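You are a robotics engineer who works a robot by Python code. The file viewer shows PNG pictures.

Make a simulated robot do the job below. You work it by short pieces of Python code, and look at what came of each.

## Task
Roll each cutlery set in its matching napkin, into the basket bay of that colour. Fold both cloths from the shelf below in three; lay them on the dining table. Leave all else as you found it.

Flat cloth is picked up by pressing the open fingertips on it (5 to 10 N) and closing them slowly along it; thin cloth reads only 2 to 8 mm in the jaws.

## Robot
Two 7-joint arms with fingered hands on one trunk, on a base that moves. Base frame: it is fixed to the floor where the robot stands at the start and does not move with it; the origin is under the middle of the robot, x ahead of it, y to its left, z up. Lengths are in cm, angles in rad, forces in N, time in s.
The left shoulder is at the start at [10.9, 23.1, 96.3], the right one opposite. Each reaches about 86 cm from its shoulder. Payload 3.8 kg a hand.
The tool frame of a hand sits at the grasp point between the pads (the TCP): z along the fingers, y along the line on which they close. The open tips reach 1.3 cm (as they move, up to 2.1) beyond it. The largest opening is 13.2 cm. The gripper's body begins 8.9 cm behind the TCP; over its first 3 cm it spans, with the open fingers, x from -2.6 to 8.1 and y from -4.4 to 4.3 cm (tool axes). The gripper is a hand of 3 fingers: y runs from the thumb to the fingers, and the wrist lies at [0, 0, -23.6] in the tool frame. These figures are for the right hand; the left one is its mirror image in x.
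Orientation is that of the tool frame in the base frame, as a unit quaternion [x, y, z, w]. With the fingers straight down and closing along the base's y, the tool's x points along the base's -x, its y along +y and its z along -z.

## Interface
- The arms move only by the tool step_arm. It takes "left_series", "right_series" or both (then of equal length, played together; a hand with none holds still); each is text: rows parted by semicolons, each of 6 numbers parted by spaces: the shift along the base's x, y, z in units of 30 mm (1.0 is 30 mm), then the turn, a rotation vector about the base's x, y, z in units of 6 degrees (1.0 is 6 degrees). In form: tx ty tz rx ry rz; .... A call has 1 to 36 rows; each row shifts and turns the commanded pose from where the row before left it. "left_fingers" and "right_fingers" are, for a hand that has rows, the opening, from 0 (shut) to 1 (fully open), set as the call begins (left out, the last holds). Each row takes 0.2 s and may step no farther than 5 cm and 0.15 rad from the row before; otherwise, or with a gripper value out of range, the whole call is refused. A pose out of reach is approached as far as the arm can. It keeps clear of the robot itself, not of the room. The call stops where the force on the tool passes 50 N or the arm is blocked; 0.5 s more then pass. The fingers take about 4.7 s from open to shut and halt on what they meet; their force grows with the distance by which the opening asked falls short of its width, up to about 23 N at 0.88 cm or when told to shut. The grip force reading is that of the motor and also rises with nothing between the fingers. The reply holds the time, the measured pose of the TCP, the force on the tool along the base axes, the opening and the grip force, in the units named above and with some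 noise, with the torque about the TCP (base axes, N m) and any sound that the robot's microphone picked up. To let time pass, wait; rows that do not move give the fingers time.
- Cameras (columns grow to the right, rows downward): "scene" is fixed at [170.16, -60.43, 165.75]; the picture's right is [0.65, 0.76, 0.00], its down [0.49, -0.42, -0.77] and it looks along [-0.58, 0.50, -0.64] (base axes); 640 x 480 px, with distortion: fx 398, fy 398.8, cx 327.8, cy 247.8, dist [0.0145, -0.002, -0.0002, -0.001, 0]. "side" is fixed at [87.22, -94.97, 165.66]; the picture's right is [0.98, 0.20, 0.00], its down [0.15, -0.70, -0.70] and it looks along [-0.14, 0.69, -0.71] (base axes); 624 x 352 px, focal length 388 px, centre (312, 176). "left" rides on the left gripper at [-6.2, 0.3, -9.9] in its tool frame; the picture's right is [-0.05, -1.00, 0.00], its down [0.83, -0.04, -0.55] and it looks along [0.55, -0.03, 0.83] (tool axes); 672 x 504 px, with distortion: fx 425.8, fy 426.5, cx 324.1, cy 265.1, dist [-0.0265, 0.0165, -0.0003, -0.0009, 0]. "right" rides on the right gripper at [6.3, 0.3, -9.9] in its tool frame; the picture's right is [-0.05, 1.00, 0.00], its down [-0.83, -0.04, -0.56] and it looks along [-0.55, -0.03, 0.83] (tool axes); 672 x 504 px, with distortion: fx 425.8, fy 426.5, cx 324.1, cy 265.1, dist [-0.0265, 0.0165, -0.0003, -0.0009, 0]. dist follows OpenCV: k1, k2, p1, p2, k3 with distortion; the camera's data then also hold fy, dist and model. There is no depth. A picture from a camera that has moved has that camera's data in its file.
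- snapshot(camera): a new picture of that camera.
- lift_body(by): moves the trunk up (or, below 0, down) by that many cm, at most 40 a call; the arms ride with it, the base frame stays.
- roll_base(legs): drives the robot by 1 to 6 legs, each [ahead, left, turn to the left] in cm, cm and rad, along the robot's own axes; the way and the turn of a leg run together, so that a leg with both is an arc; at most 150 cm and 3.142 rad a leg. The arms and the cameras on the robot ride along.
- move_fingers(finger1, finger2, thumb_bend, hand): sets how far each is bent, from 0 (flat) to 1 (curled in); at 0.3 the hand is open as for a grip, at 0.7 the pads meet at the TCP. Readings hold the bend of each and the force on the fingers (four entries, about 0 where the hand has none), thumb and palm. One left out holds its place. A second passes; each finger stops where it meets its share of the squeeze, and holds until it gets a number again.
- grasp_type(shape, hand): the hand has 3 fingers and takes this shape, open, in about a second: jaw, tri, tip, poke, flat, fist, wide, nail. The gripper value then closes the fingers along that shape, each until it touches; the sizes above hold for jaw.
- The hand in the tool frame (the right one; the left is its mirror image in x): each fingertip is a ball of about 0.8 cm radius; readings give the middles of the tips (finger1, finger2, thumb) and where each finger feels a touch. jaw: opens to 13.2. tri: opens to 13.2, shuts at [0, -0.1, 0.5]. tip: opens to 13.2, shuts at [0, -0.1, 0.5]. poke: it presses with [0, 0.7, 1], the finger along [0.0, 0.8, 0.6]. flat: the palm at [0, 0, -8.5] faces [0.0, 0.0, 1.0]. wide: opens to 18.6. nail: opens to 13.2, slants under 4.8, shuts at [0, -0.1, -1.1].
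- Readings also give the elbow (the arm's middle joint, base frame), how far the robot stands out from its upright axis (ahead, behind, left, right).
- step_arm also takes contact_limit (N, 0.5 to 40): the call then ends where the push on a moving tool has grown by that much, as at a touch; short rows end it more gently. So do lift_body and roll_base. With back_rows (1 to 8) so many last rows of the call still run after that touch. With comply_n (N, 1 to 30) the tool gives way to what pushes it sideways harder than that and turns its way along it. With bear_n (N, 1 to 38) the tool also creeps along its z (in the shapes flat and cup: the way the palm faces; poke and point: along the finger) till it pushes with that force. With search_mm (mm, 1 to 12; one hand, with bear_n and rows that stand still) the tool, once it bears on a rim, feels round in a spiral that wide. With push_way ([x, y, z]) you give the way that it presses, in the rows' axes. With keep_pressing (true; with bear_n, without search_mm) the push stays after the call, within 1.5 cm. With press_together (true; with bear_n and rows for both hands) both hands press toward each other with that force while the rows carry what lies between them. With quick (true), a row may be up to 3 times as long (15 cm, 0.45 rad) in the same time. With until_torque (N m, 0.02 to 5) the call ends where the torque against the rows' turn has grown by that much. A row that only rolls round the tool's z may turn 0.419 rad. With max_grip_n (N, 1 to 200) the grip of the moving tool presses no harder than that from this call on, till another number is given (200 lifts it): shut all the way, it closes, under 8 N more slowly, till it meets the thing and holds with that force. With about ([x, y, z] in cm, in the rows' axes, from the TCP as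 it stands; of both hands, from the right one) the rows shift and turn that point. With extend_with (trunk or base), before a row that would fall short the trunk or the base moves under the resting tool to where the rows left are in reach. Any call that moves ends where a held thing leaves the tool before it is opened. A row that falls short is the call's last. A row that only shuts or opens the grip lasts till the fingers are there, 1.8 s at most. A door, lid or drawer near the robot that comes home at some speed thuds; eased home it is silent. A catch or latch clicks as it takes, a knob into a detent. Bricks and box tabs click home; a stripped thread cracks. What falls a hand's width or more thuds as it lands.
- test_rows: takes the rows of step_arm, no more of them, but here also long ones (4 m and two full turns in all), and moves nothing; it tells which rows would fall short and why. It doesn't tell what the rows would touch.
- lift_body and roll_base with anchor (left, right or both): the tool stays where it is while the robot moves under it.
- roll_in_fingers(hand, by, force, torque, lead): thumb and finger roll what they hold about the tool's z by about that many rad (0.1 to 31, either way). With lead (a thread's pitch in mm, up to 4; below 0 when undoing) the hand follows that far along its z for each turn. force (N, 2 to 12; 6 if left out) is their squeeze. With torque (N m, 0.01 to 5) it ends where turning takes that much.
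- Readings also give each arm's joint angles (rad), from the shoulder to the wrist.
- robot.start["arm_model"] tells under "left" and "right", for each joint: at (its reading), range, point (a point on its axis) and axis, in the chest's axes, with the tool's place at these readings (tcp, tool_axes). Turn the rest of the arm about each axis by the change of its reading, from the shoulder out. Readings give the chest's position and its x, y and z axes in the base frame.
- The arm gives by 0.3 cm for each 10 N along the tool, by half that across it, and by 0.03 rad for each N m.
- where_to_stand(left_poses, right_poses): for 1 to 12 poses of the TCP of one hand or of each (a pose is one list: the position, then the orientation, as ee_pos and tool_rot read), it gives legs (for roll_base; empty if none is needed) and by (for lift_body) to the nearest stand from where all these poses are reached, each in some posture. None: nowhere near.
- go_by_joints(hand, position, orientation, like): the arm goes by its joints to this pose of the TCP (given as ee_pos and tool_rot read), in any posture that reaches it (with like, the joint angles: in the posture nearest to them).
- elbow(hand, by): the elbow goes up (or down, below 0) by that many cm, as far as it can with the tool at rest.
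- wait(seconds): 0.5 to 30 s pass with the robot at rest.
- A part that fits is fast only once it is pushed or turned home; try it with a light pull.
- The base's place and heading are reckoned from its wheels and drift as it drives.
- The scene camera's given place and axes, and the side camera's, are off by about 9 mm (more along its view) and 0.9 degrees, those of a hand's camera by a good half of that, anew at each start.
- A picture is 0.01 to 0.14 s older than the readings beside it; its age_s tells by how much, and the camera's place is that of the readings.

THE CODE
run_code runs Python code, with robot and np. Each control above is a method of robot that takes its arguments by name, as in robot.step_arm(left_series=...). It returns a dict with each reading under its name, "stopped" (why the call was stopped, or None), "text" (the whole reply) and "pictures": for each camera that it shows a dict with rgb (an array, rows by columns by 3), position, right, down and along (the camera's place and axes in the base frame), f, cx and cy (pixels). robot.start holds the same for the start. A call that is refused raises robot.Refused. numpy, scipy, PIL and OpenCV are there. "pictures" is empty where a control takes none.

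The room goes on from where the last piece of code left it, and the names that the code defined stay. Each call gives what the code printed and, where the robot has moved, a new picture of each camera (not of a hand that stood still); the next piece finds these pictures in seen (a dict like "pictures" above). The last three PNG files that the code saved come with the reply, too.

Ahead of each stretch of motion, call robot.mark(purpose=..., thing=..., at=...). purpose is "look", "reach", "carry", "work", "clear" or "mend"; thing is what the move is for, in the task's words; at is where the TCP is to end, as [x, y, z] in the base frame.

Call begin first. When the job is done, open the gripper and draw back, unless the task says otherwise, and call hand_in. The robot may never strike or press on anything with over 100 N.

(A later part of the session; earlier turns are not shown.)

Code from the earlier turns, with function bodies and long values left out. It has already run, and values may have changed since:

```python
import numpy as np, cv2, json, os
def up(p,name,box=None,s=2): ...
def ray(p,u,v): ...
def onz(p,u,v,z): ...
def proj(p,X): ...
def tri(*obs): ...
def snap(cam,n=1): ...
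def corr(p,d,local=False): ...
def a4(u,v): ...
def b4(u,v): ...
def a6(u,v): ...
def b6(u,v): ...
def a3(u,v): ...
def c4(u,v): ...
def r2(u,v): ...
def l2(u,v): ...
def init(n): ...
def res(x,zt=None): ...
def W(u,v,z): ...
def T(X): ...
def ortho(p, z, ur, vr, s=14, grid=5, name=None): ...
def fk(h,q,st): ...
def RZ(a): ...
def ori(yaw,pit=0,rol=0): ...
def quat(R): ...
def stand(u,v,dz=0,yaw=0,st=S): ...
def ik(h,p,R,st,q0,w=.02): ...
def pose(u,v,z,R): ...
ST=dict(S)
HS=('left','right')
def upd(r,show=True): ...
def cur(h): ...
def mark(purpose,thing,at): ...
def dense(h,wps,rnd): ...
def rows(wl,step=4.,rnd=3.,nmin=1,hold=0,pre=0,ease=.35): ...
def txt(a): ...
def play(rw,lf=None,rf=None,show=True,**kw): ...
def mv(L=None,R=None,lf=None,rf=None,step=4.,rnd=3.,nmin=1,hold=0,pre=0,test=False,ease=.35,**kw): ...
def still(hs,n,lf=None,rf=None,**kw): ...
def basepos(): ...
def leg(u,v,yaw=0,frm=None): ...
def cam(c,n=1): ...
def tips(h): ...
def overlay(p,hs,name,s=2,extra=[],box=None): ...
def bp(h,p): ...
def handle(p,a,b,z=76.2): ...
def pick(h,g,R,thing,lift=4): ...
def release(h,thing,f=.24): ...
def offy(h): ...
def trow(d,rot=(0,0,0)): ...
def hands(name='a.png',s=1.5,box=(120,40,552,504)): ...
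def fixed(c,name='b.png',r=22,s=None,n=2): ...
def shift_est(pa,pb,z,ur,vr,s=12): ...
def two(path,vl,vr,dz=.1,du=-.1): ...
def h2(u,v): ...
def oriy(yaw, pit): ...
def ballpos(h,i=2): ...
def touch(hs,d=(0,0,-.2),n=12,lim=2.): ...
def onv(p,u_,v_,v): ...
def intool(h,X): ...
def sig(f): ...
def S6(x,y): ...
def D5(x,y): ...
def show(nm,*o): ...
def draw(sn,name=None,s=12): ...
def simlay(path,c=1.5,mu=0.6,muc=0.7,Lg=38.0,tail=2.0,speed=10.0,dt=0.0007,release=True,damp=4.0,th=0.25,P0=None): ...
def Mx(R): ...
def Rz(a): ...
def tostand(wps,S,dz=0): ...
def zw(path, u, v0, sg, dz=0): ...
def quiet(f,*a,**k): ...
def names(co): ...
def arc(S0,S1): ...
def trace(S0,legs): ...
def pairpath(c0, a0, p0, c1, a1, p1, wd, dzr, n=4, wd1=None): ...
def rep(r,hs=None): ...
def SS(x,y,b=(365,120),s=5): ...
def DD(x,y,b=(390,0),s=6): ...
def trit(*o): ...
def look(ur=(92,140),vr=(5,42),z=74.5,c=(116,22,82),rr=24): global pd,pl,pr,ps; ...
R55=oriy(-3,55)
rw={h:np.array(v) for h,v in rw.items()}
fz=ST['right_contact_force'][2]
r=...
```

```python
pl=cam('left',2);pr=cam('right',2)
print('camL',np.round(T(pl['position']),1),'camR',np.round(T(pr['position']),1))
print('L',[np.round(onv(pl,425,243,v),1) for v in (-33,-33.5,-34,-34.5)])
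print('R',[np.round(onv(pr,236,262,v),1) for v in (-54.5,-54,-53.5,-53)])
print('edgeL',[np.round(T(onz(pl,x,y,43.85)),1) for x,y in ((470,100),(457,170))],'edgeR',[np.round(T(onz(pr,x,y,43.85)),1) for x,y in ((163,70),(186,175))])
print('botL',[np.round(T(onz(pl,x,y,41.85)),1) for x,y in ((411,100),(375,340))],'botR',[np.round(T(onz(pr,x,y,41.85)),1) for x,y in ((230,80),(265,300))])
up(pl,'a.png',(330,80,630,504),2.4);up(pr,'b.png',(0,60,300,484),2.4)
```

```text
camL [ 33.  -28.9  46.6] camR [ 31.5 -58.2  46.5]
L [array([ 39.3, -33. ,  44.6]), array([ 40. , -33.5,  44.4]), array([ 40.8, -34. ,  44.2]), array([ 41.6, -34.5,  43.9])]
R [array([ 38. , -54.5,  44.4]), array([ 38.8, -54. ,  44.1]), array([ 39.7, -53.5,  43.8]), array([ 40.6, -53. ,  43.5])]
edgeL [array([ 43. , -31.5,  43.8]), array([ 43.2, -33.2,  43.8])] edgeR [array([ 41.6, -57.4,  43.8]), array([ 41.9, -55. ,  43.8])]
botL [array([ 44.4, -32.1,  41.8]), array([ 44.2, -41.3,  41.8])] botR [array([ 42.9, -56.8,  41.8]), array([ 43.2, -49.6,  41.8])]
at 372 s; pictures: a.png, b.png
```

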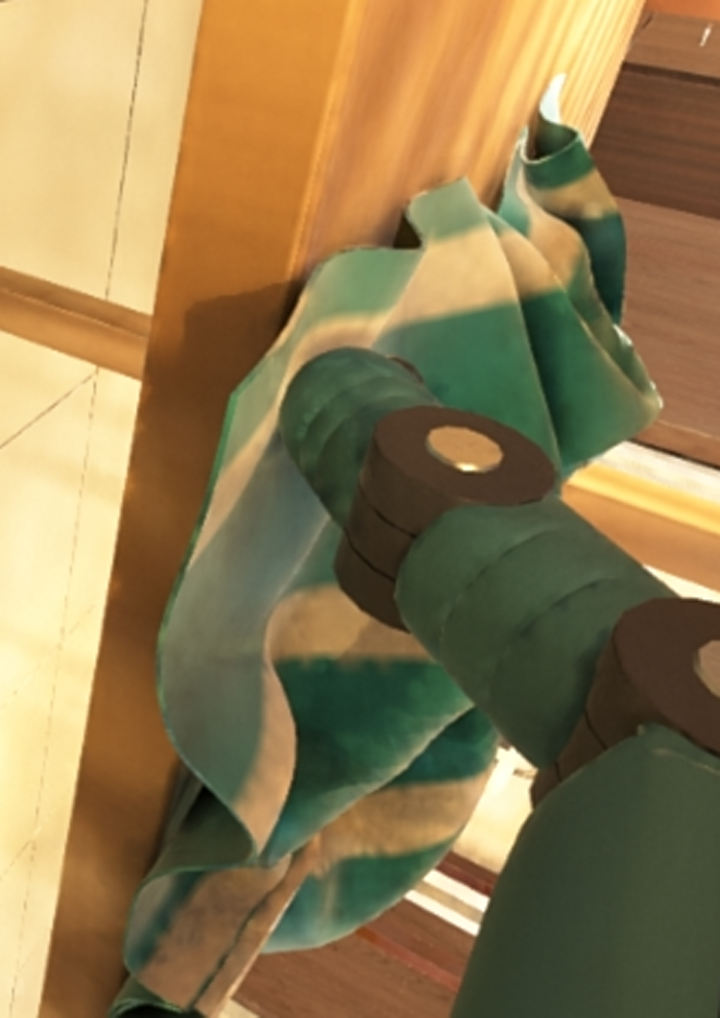

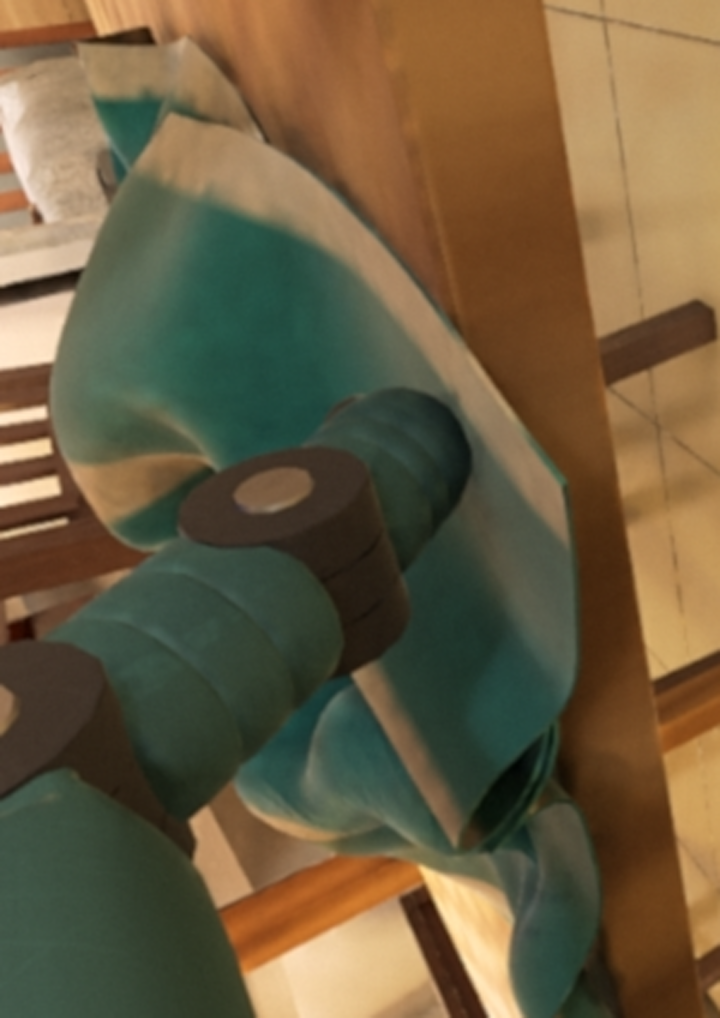

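```python
L=[((40.8,-35.8,41.1),R55),((41.3,-35.75,42.9),R55),((43.9,-35.7,44.5),R55),((44.0,-35.7,45.9),R55),((43.85,-35.7,47.3),R55)]
R=[((39.95,-52.45,41.15),R55),((40.4,-52.35,42.9),R55),((42.85,-52.2,44.5),R55),((42.95,-52.15,45.9),R55),((42.8,-52.15,47.3),R55)]
t_=quiet(mv,L=L,R=R,step=0.9,rnd=0.4,test=True);print(t_)
if 'every row' in t_:
    mark('reach','green cloth',L[-1][0])
    r=mv(L=L,R=R,step=0.9,rnd=0.4)
    for h in HS: print(h,[np.round(ballpos(h,i),2) for i in range(3)])
    hands('a.png',1.3,(0,0,672,504))
```

```text
13 every row is in reach
t 374.7 stopped: None {}
  l [ 43.72 -35.58  46.91] F [ 0.   0.4 -0.1] gap 7.06 grip 0.1 ff [0.0, 0.1, 0.0, 0.1, 0.1, 0.1] q [ 2.44  0.65 -2.42  2.16 -2.86  1.41  2.63]
  r [ 42.7  -52.21  47.03] F [-1.3 -0.7  0.6] gap 7.22 grip 0.0 ff [0.0, 0.0, 0.0, 0.0, 0.0, 0.0] q [ 2.37  0.58 -2.28  2.1  -2.77  1.49  2.55]
left [array([ 41.59, -34.28,  43.07]), array([ 41.44, -36.7 ,  43.04]), array([ 46.7 , -35.7 ,  50.24])]
right [array([ 40.53, -53.22,  43.16]), array([ 40.64, -50.91,  43.23]), array([ 45.58, -52.38,  50.47])]
at 375 s; pictures: scene, right, left, side, a.png
```

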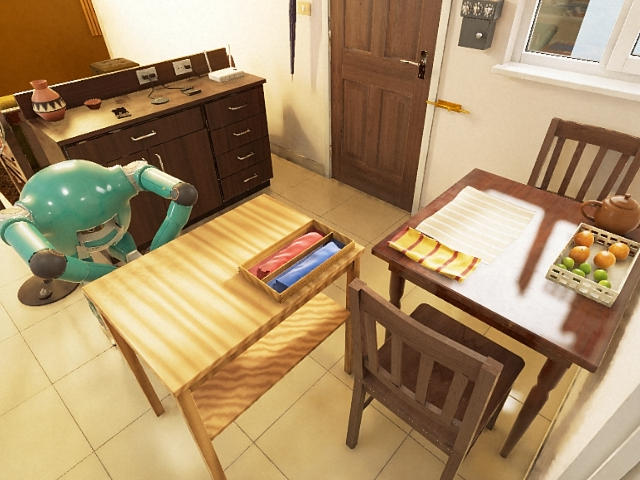

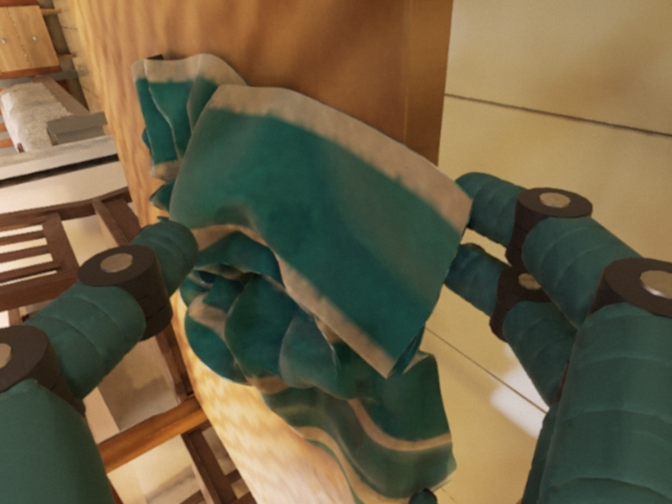

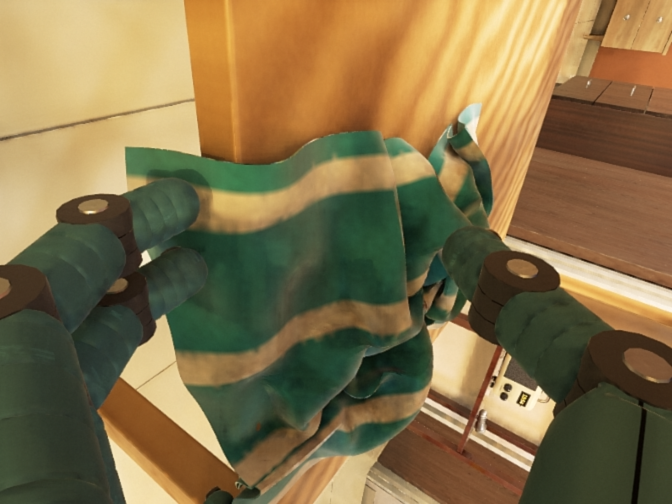

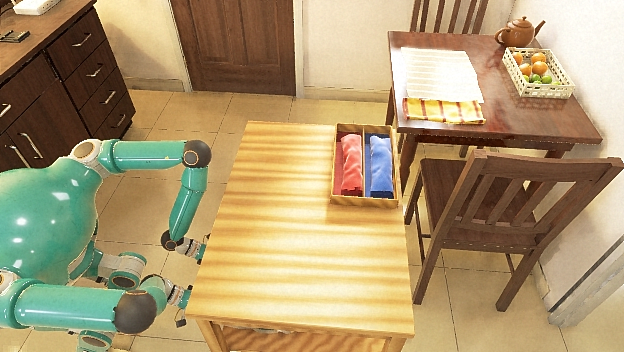

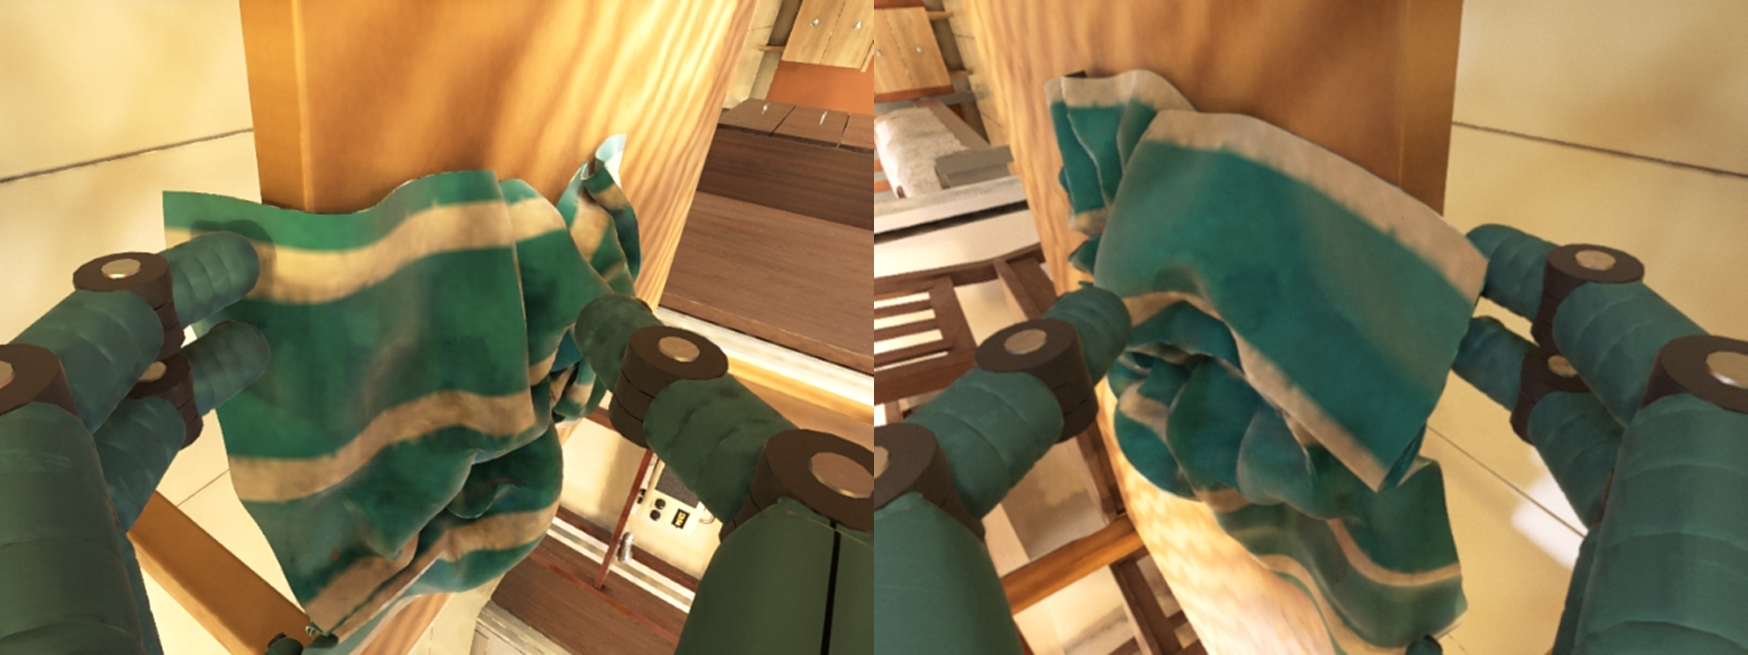

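```python
pl=cam('left',2);pr=cam('right',2)
print('L tip',[np.round(onv(pl,125.5,147,v),1) for v in (-33,-33.5,-34,-34.5)])
print('L edge at stripe2',[np.round(onv(pl,181,367,v),1) for v in (-40,-41,-42)])
print('tri Ltip',trit((pl,125.5,147),(pr,457,467)))
print('tri stripe2',trit((pl,181,367),(pr,449,437)))
print('R tip',[np.round(onv(pr,471,196,v),1) for v in (-54.5,-54,-53.5,-53)])
up(pl,'a.png',(60,100,360,504),2.5);up(pr,'b.png',(280,120,580,504),2.5)
```

```text
L tip [array([ 41.7, -33. ,  41.8]), array([ 42.4, -33.5,  40.5]), array([ 43.1, -34. ,  39.3]), array([ 43.7, -34.5,  38. ])]
L edge at stripe2 [array([ 40.8, -40. ,  43.3]), array([ 41.2, -41. ,  42.5]), array([ 41.6, -42. ,  41.7])]
tri Ltip (array([ 43.2, -34.2,  38.7]), [0.18, 0.18])
tri stripe2 (array([ 41.4, -41.5,  42. ]), [0.01, 0.01])
R tip [array([ 39.1, -54.5,  45.5]), array([ 39.9, -54. ,  44.5]), array([ 40.6, -53.5,  43.5]), array([ 41.3, -53. ,  42.5])]
at 375 s; pictures: a.png, b.png
```

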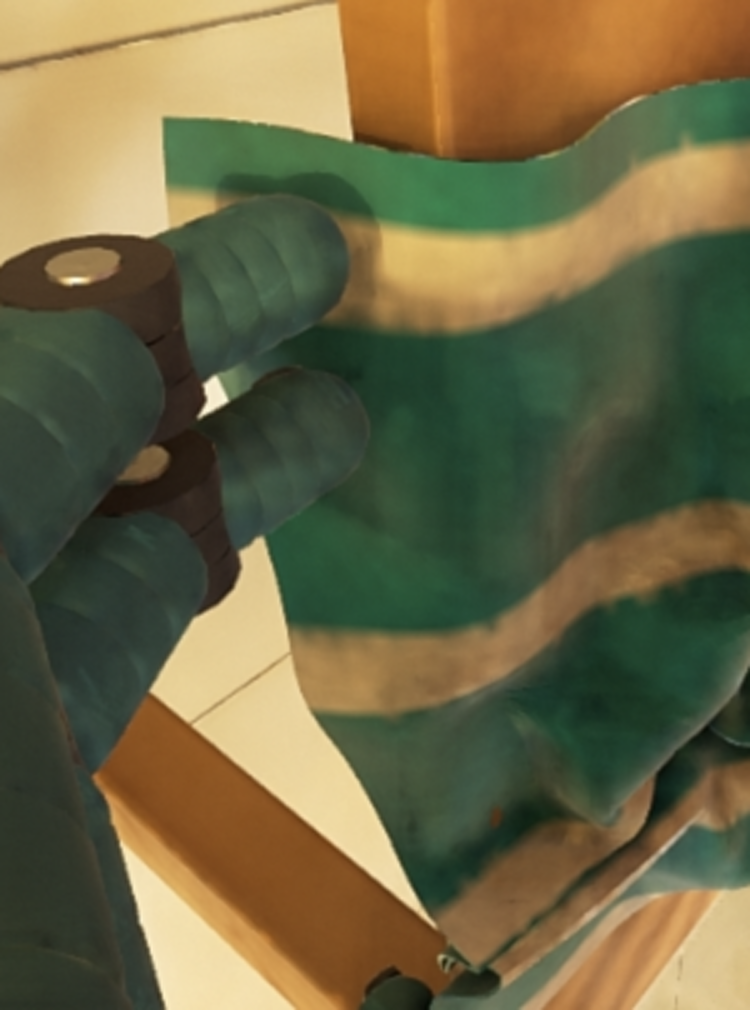

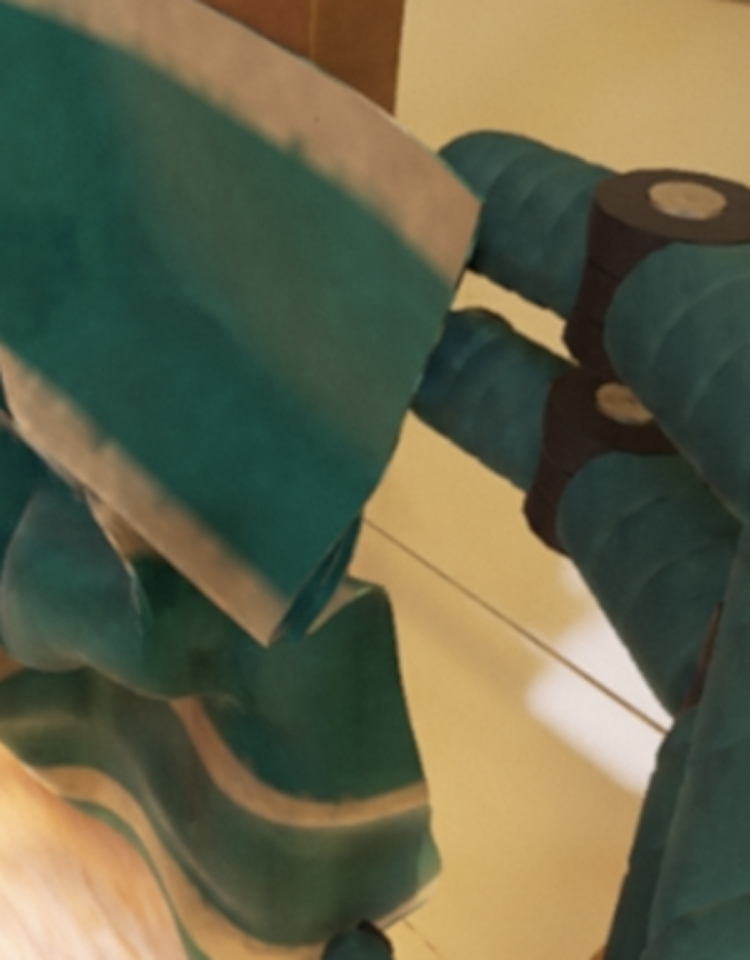

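```python
mark('mend','green cloth',(38.8,-35.9,42))
dR=np.array([41.05,-52.15,44.7])-cur('right')[0];dL=np.array([38.8,-35.9,42.0])-cur('left')[0]
rw={'right':np.array([trow(dR/12)]*12+[trow((0,0,0))]*3),
    'left':np.array([trow((-2.0/3,0,-0.3/3))]*3+[trow((dL-np.array([-2,0,-0.3]))/7)]*7+[trow((0,0,0))]*5)}
r=play(rw,rf=0)
for h in HS: print(h,[np.round(ballpos(h,i),2) for i in range(3)])
hands('a.png',1.3,(0,0,672,504))
```

```text
t 378.2 stopped: None {}
  r [ 40.99 -52.11  44.74] F [-1.3 -0.9  1. ] gap 0.0 grip 22.8 ff [0.0, 0.1, 0.1, 0.0, 0.0, 0.0] q [ 2.31  0.54 -2.29  2.08 -2.8   1.54  2.58]
  l [ 38.74 -35.84  41.98] F [0.  0.2 0.1] gap 7.06 grip 0.1 ff [0.1, 0.1, 0.0, 0.0, 0.0, 0.0] q [ 2.33  0.45 -2.51  2.14 -2.86  1.55  2.82]
left [array([ 36.62, -34.54,  38.13]), array([ 36.46, -36.96,  38.1 ]), array([ 41.71, -35.96,  45.31])]
right [array([ 41.3 , -53.39,  44.39]), array([ 41.45, -50.89,  44.34]), array([ 41.53, -52.08,  44.86])]
at 378 s; pictures: scene, right, left, side, a.png
```

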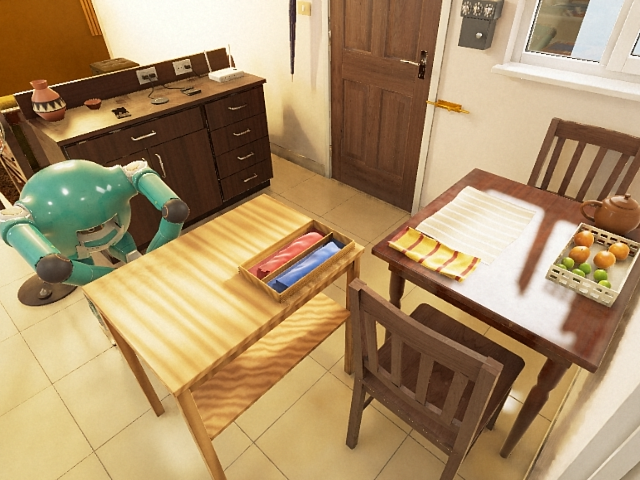

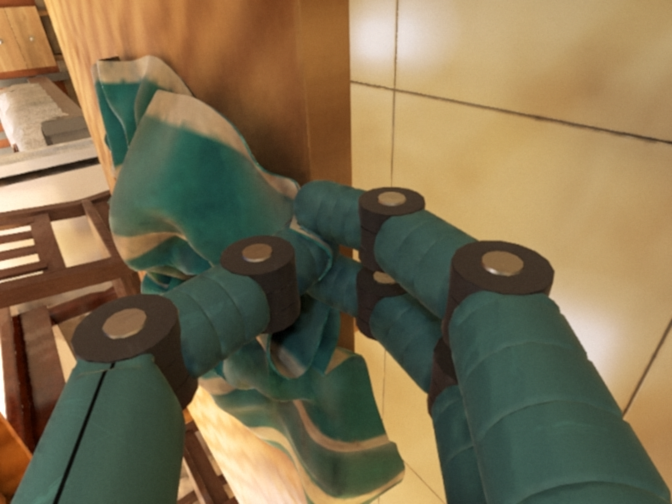

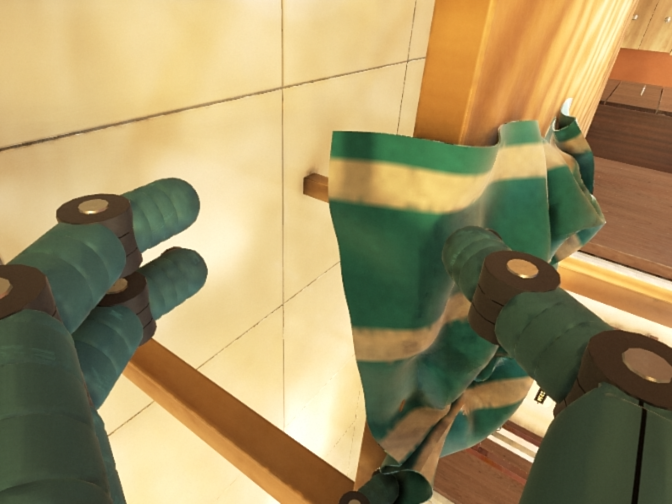

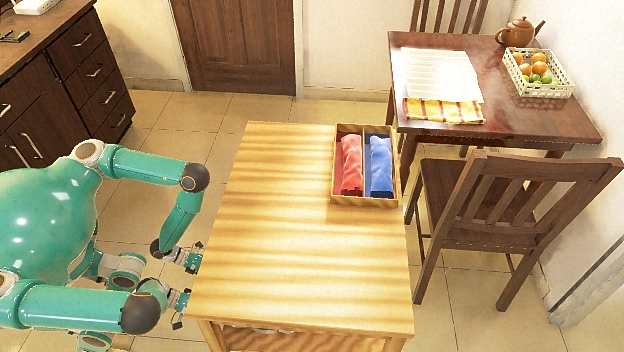

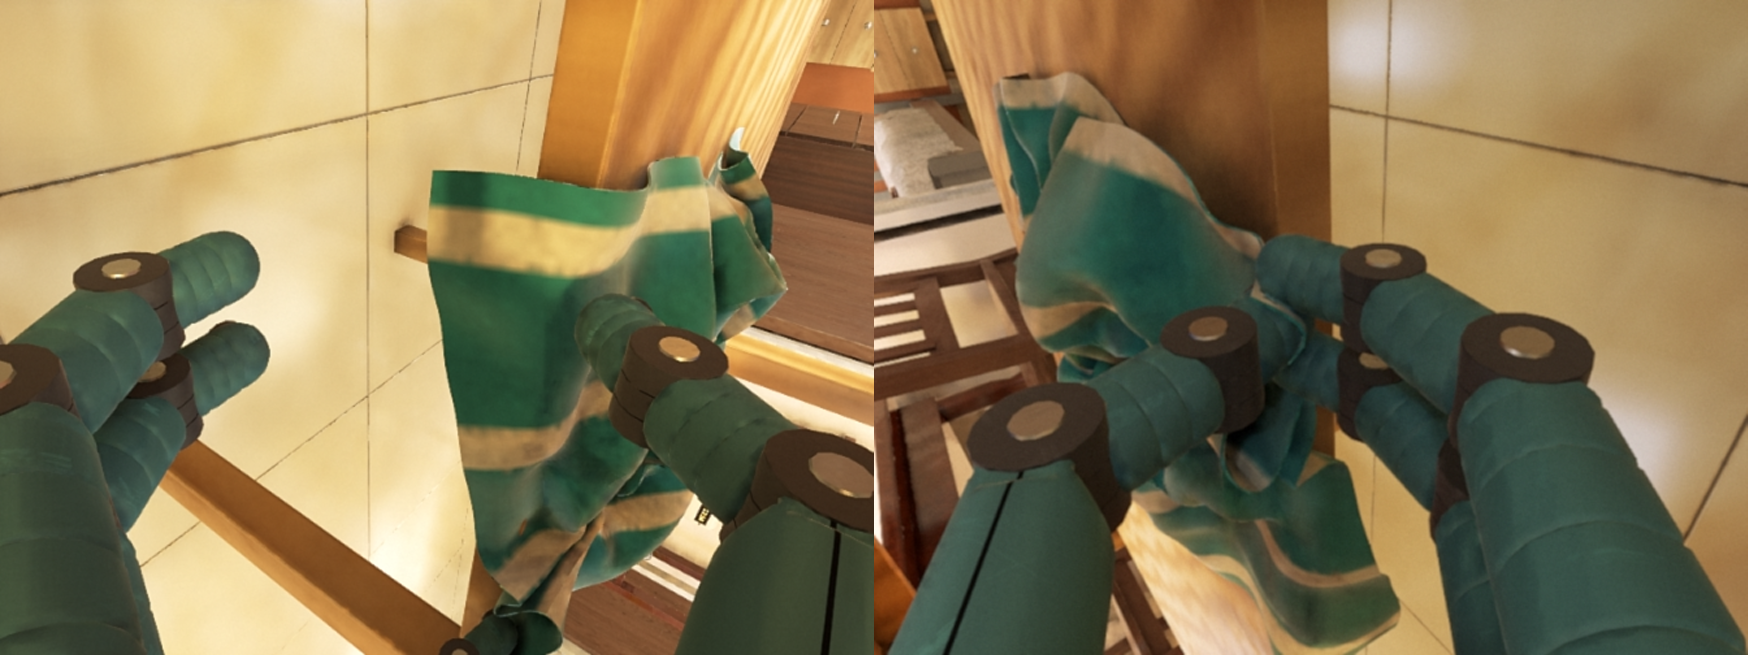

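```python
pl2=cam('left',3);pr2=cam('right',3)
print('tri Ltip',trit((pl2,333,131),(pr2,404,472)))
print('tri stripe1',trit((pl2,330,178),(pr2,399,460)))
print('tri stripe2',trit((pl2,355,345),(pr2,388,438)))
up(pr2,'a.png',(220,130,420,400),4.5);up(pl2,'b.png',(300,380,480,504),5);up(pr2,'c.png',(280,340,460,504),5)
```

```text
tri Ltip (array([ 43.1, -34.1,  39.1]), [0.16, 0.16])
tri stripe1 (array([ 42.9, -35.8,  39.4]), [0.06, 0.06])
tri stripe2 (array([ 41.3, -41.6,  41.9]), [0.01, 0.01])
at 378 s; pictures: a.png, b.png, c.png
```

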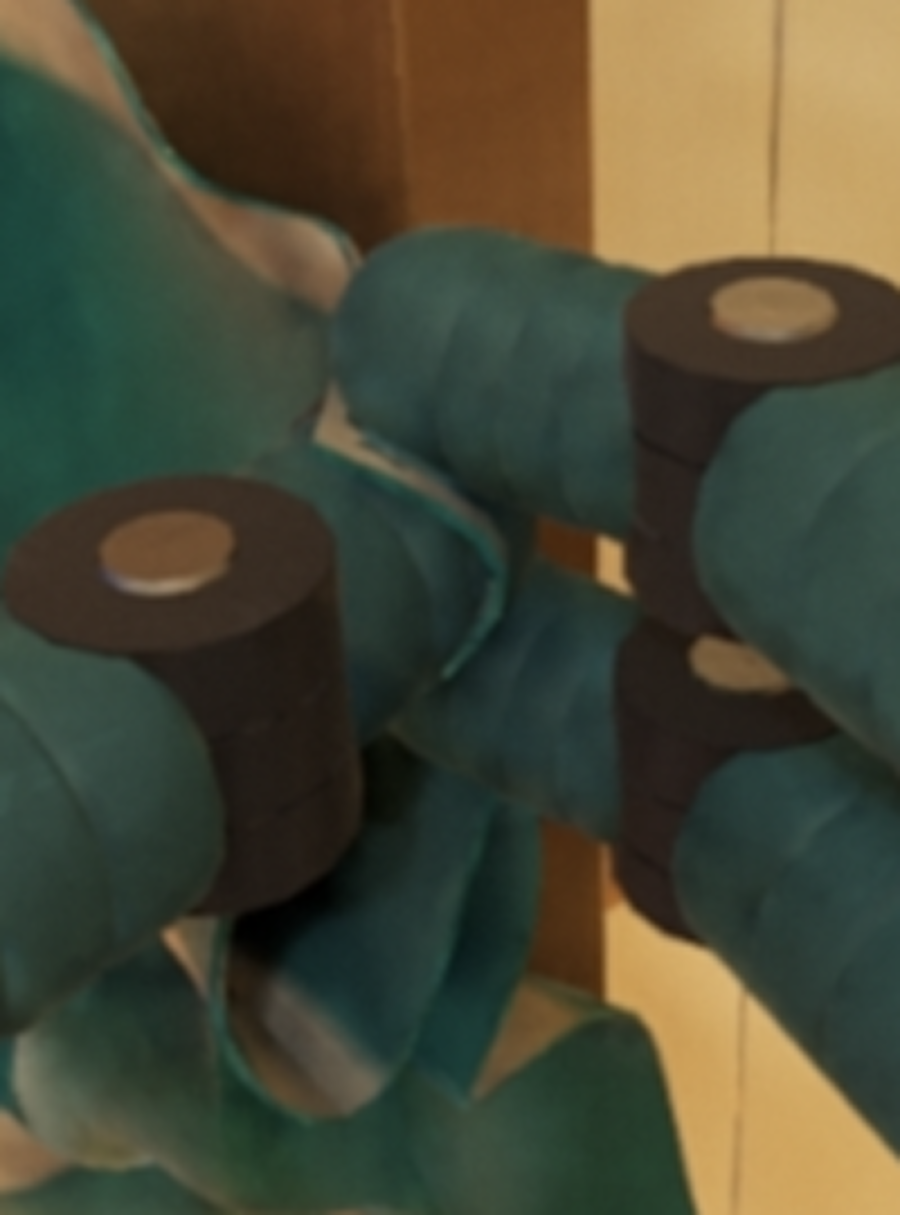

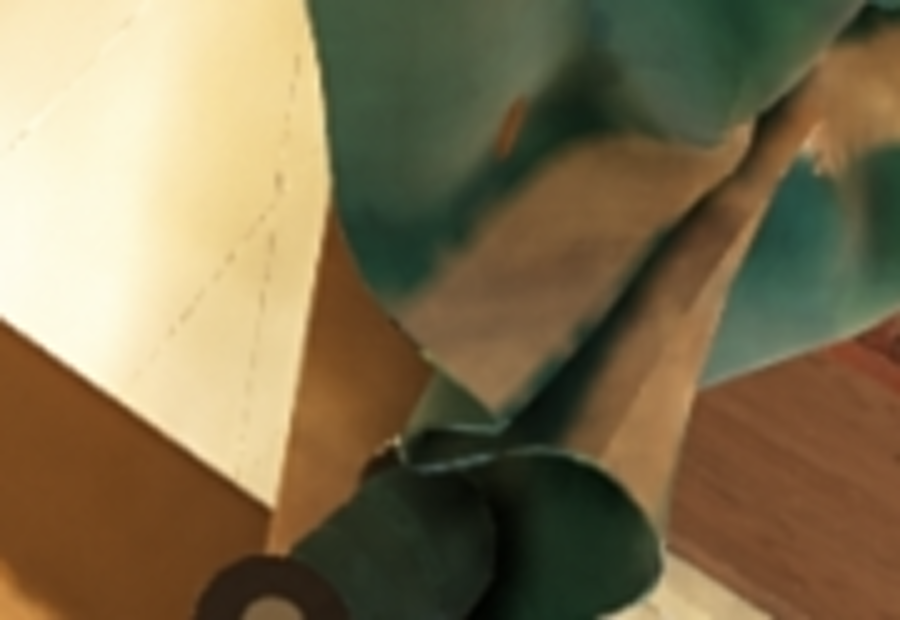

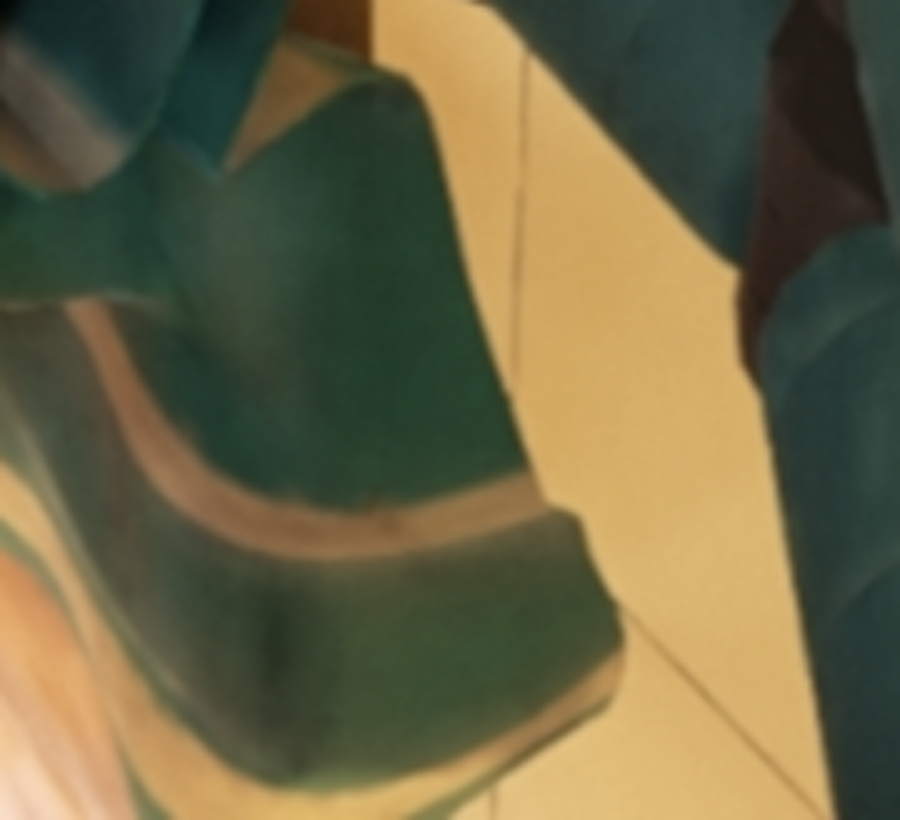

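```python
mark('mend','green cloth',(44.2,-36.6,38.7))
r=robot.move_fingers(finger1=0.72,finger2=0.72,thumb_bend=0.05,hand='left');upd(r)
print([np.round(ballpos('left',i),2) for i in range(3)],ST['left_bend'])
L=[((40.8,-36.4,38.7),R55),((44.0,-36.6,38.4),R55)]
print(quiet(mv,L=L,step=1.5,rnd=0.8,test=True))
```

```text
t 379.7 stopped: None {}
  l [ 38.74 -35.84  41.98] F [0.1 0.2 0. ] gap 6.8 grip 0.1 ff [0.0, 0.0, 0.0, 0.1, 0.0, 0.0] q [ 2.33  0.45 -2.51  2.14 -2.86  1.55  2.82]
  r [ 40.99 -52.11  44.75] F [-1.8 -0.4  1.3] gap 0.0 grip 23.5 ff [0.0, 0.1, 0.0, 0.0, 0.0, 0.0] q [ 2.31  0.54 -2.29  2.08 -2.8   1.54  2.58]
[array([ 38.68, -34.6 ,  41.09]), array([ 38.38, -37.06,  40.9 ]), array([ 43.22, -36.11,  47.81])] [0.7, 0.69, 0.37]
7 every row is in reach
at 380 s; pictures: scene, side
```

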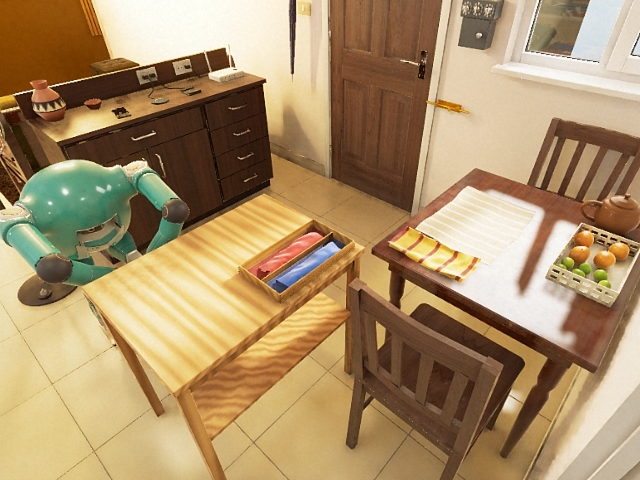

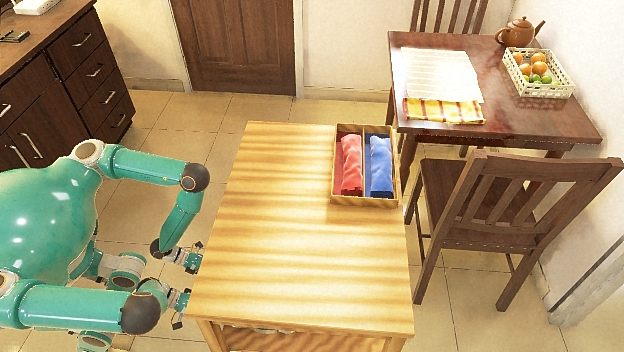

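```python
r=robot.snapshot(camera='left');print({k:r[k] for k in r if 'bend' in k or 'fingertips' in k or k=='t'})
if 'left_bend' in r: upd(r,False)
print([np.round(ballpos('left',i),2) for i in range(3)],ST['left_bend'])
hands('a.png',1.3,(0,0,672,504))
```

```text
{}
[array([ 38.68, -34.6 ,  41.09]), array([ 38.38, -37.06,  40.9 ]), array([ 43.22, -36.11,  47.81])] [0.7, 0.69, 0.37]
at 380 s; pictures: a.png
```

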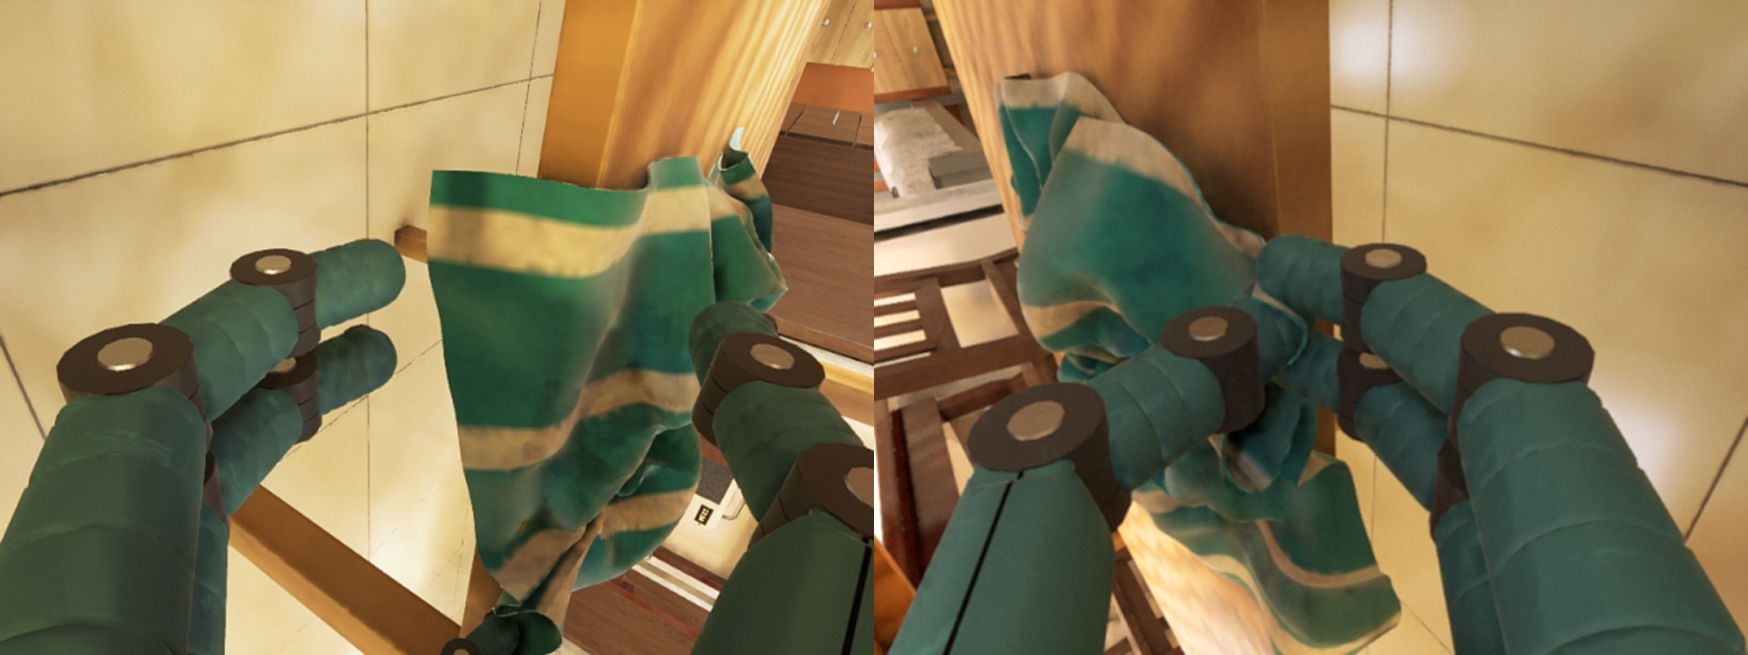

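```python
r=robot.move_fingers(thumb_bend=0.05,hand='left');upd(r)
print([np.round(ballpos('left',i),2) for i in range(3)],ST['left_bend'],ST['left_fingertips'])
```

```text
t 380.8 stopped: None {}
  l [ 38.74 -35.84  41.98] F [-0.2  0.2  0. ] gap 8.83 grip 0.0 ff [0.0, 0.0, 0.1, 0.1, 0.0, 0.1] q [ 2.33  0.45 -2.51  2.14 -2.86  1.55  2.82]
  r [ 40.99 -52.11  44.75] F [-1.9 -0.4  1.4] gap 0.0 grip 22.9 ff [0.0, 0.1, 0.1, 0.0, 0.0, 0.1] q [ 2.31  0.54 -2.29  2.08 -2.8   1.54  2.58]
[array([ 38.76, -34.68,  41.37]), array([ 38.68, -37.08,  41.48]), array([ 43.79, -36.17,  50.32])] [0.72, 0.72, 0.18] [[-1.16, 0.52, 0.32], [1.24, 0.39, 0.31], [0.04, -9.72, -0.83]]
at 381 s; pictures: scene, left, side
```

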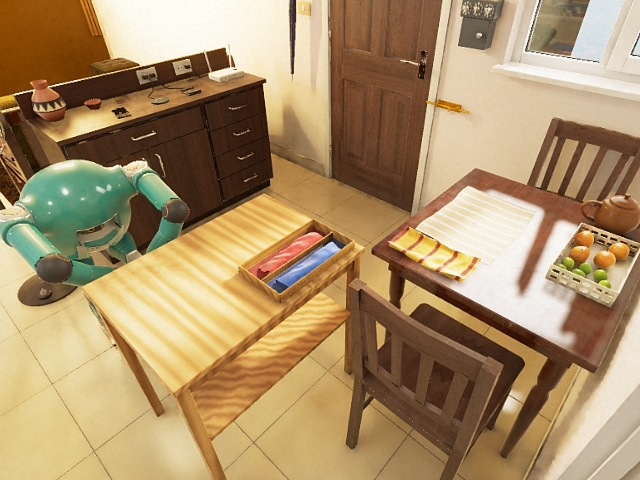

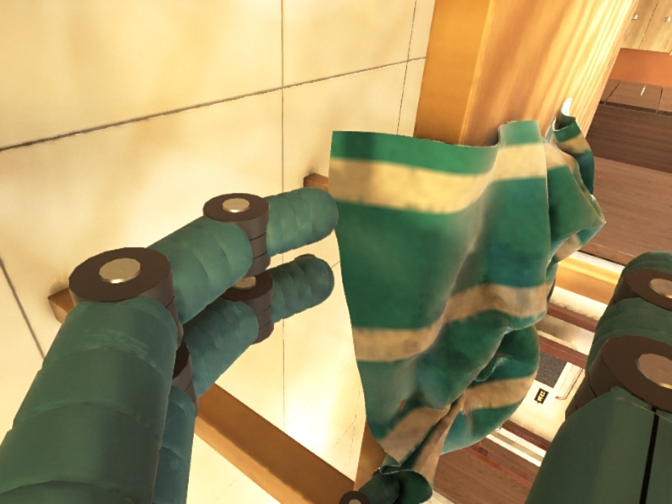

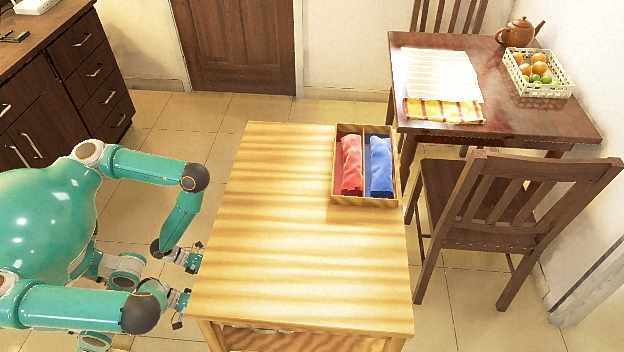

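```python
L=[((40.6,-36.5,38.7),R55),((44.0,-36.8,38.35),R55)]
r=mv(L=L,step=1.5,rnd=0.8)
print([np.round(ballpos('left',i),2) for i in range(3)],ST['left_bend'])
hands('a.png',1.3,(0,0,672,504))
```

```text
t 382.6 stopped: None {}
  l [ 44.02 -36.77  38.33] F [-0.4 -0.1  0.3] gap 8.83 grip 0.1 ff [0.0, 0.1, 0.0, 0.1, 0.1, 0.1] q [ 2.29  0.4  -2.55  1.9  -2.86  1.37  2.82]
[array([ 44.04, -35.61,  37.73]), array([ 43.98, -38.01,  37.83]), array([ 48.92, -37.09,  46.76])] [0.72, 0.72, 0.27]
at 383 s; pictures: scene, left, side, a.png
```

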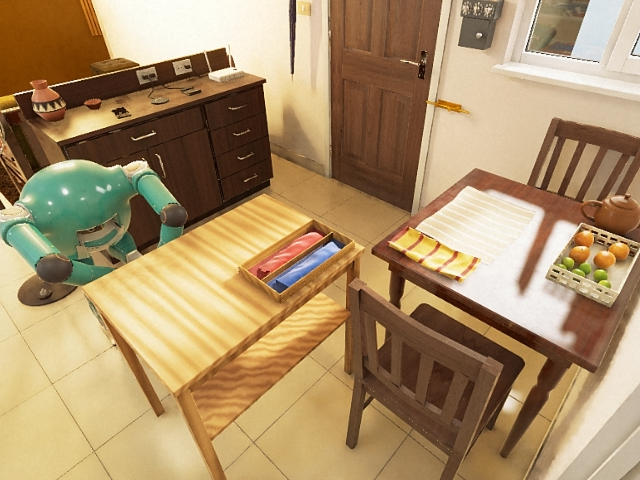

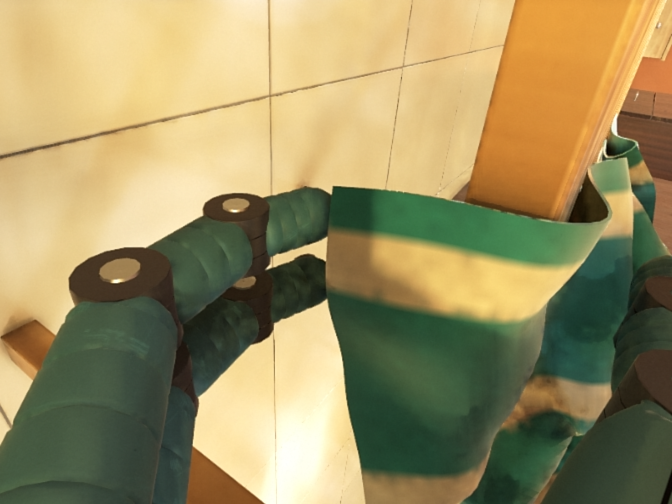

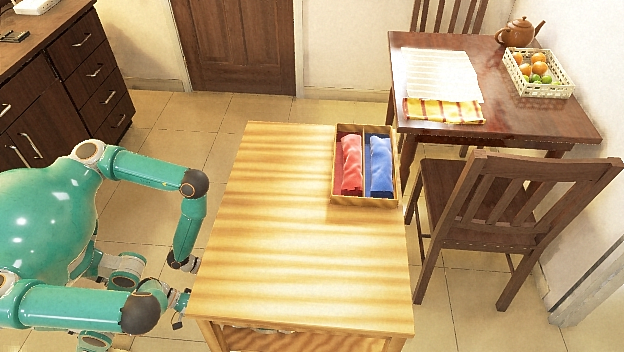

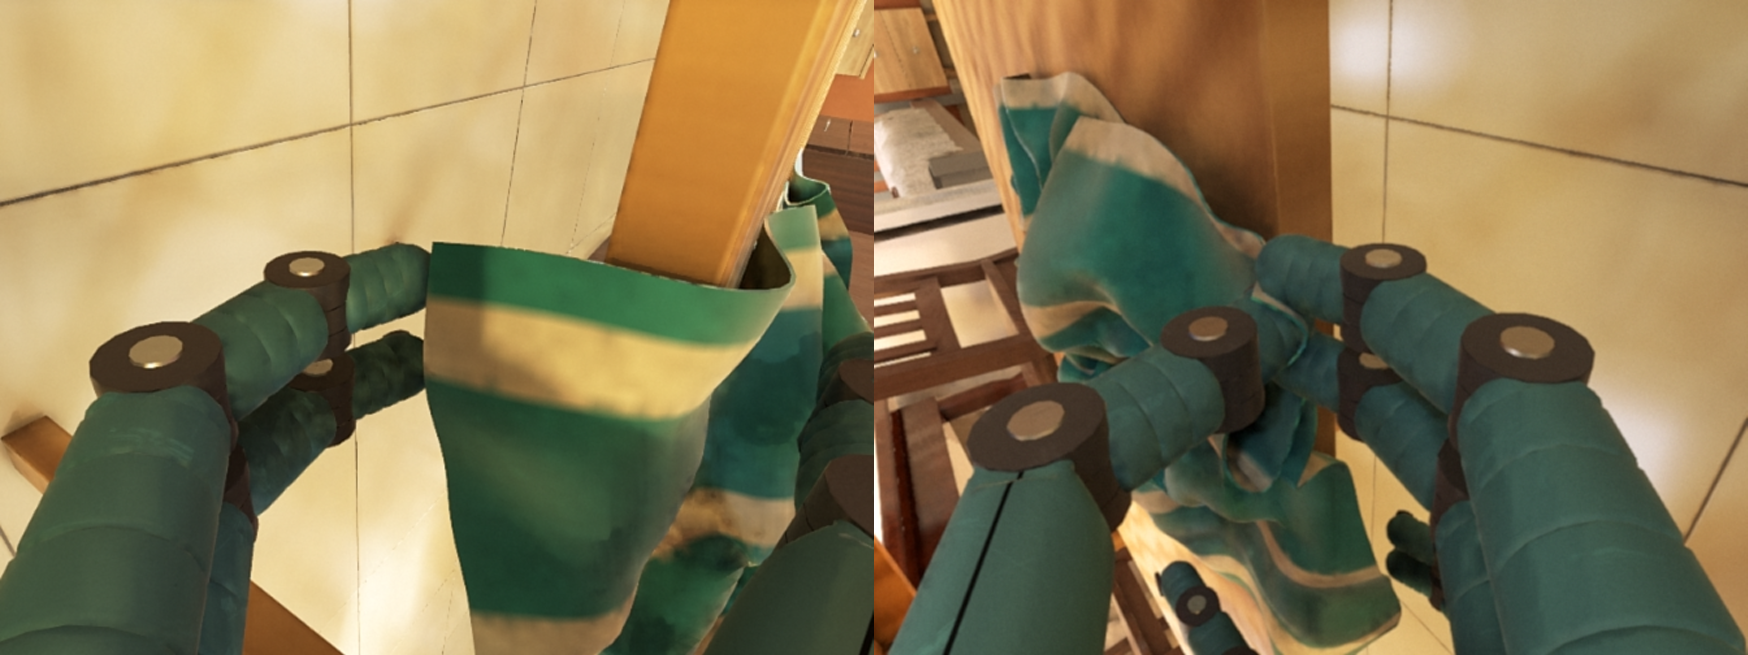

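```python
L=[((44.0,-36.7,39.3),R55),((43.0,-36.5,39.9),R55),((41.6,-36.3,40.8),R55),((40.6,-36.1,42.2),R55),((40.3,-36.0,43.6),R55)]
mark('mend','green cloth',L[-1][0])
r=mv(L=L,step=0.8,rnd=0.5)
print([np.round(ballpos('left',i),2) for i in range(3)],ST['left_bend'])
hands('a.png',1.3,(0,0,672,504))
```

```text
t 385.5 stopped: None {}
  l [ 40.27 -36.05  43.65] F [0.  0.1 0. ] gap 8.82 grip 0.2 ff [0.1, 0.0, 0.0, 0.0, 0.1, 0.1] q [ 2.37  0.48 -2.49  2.15 -2.86  1.53  2.79]
[array([ 40.3 , -34.9 ,  43.04]), array([ 40.24, -37.29,  43.15]), array([ 45.14, -36.35,  52.1 ])] [0.72, 0.72, 0.25]
at 386 s; pictures: scene, left, side, a.png
```

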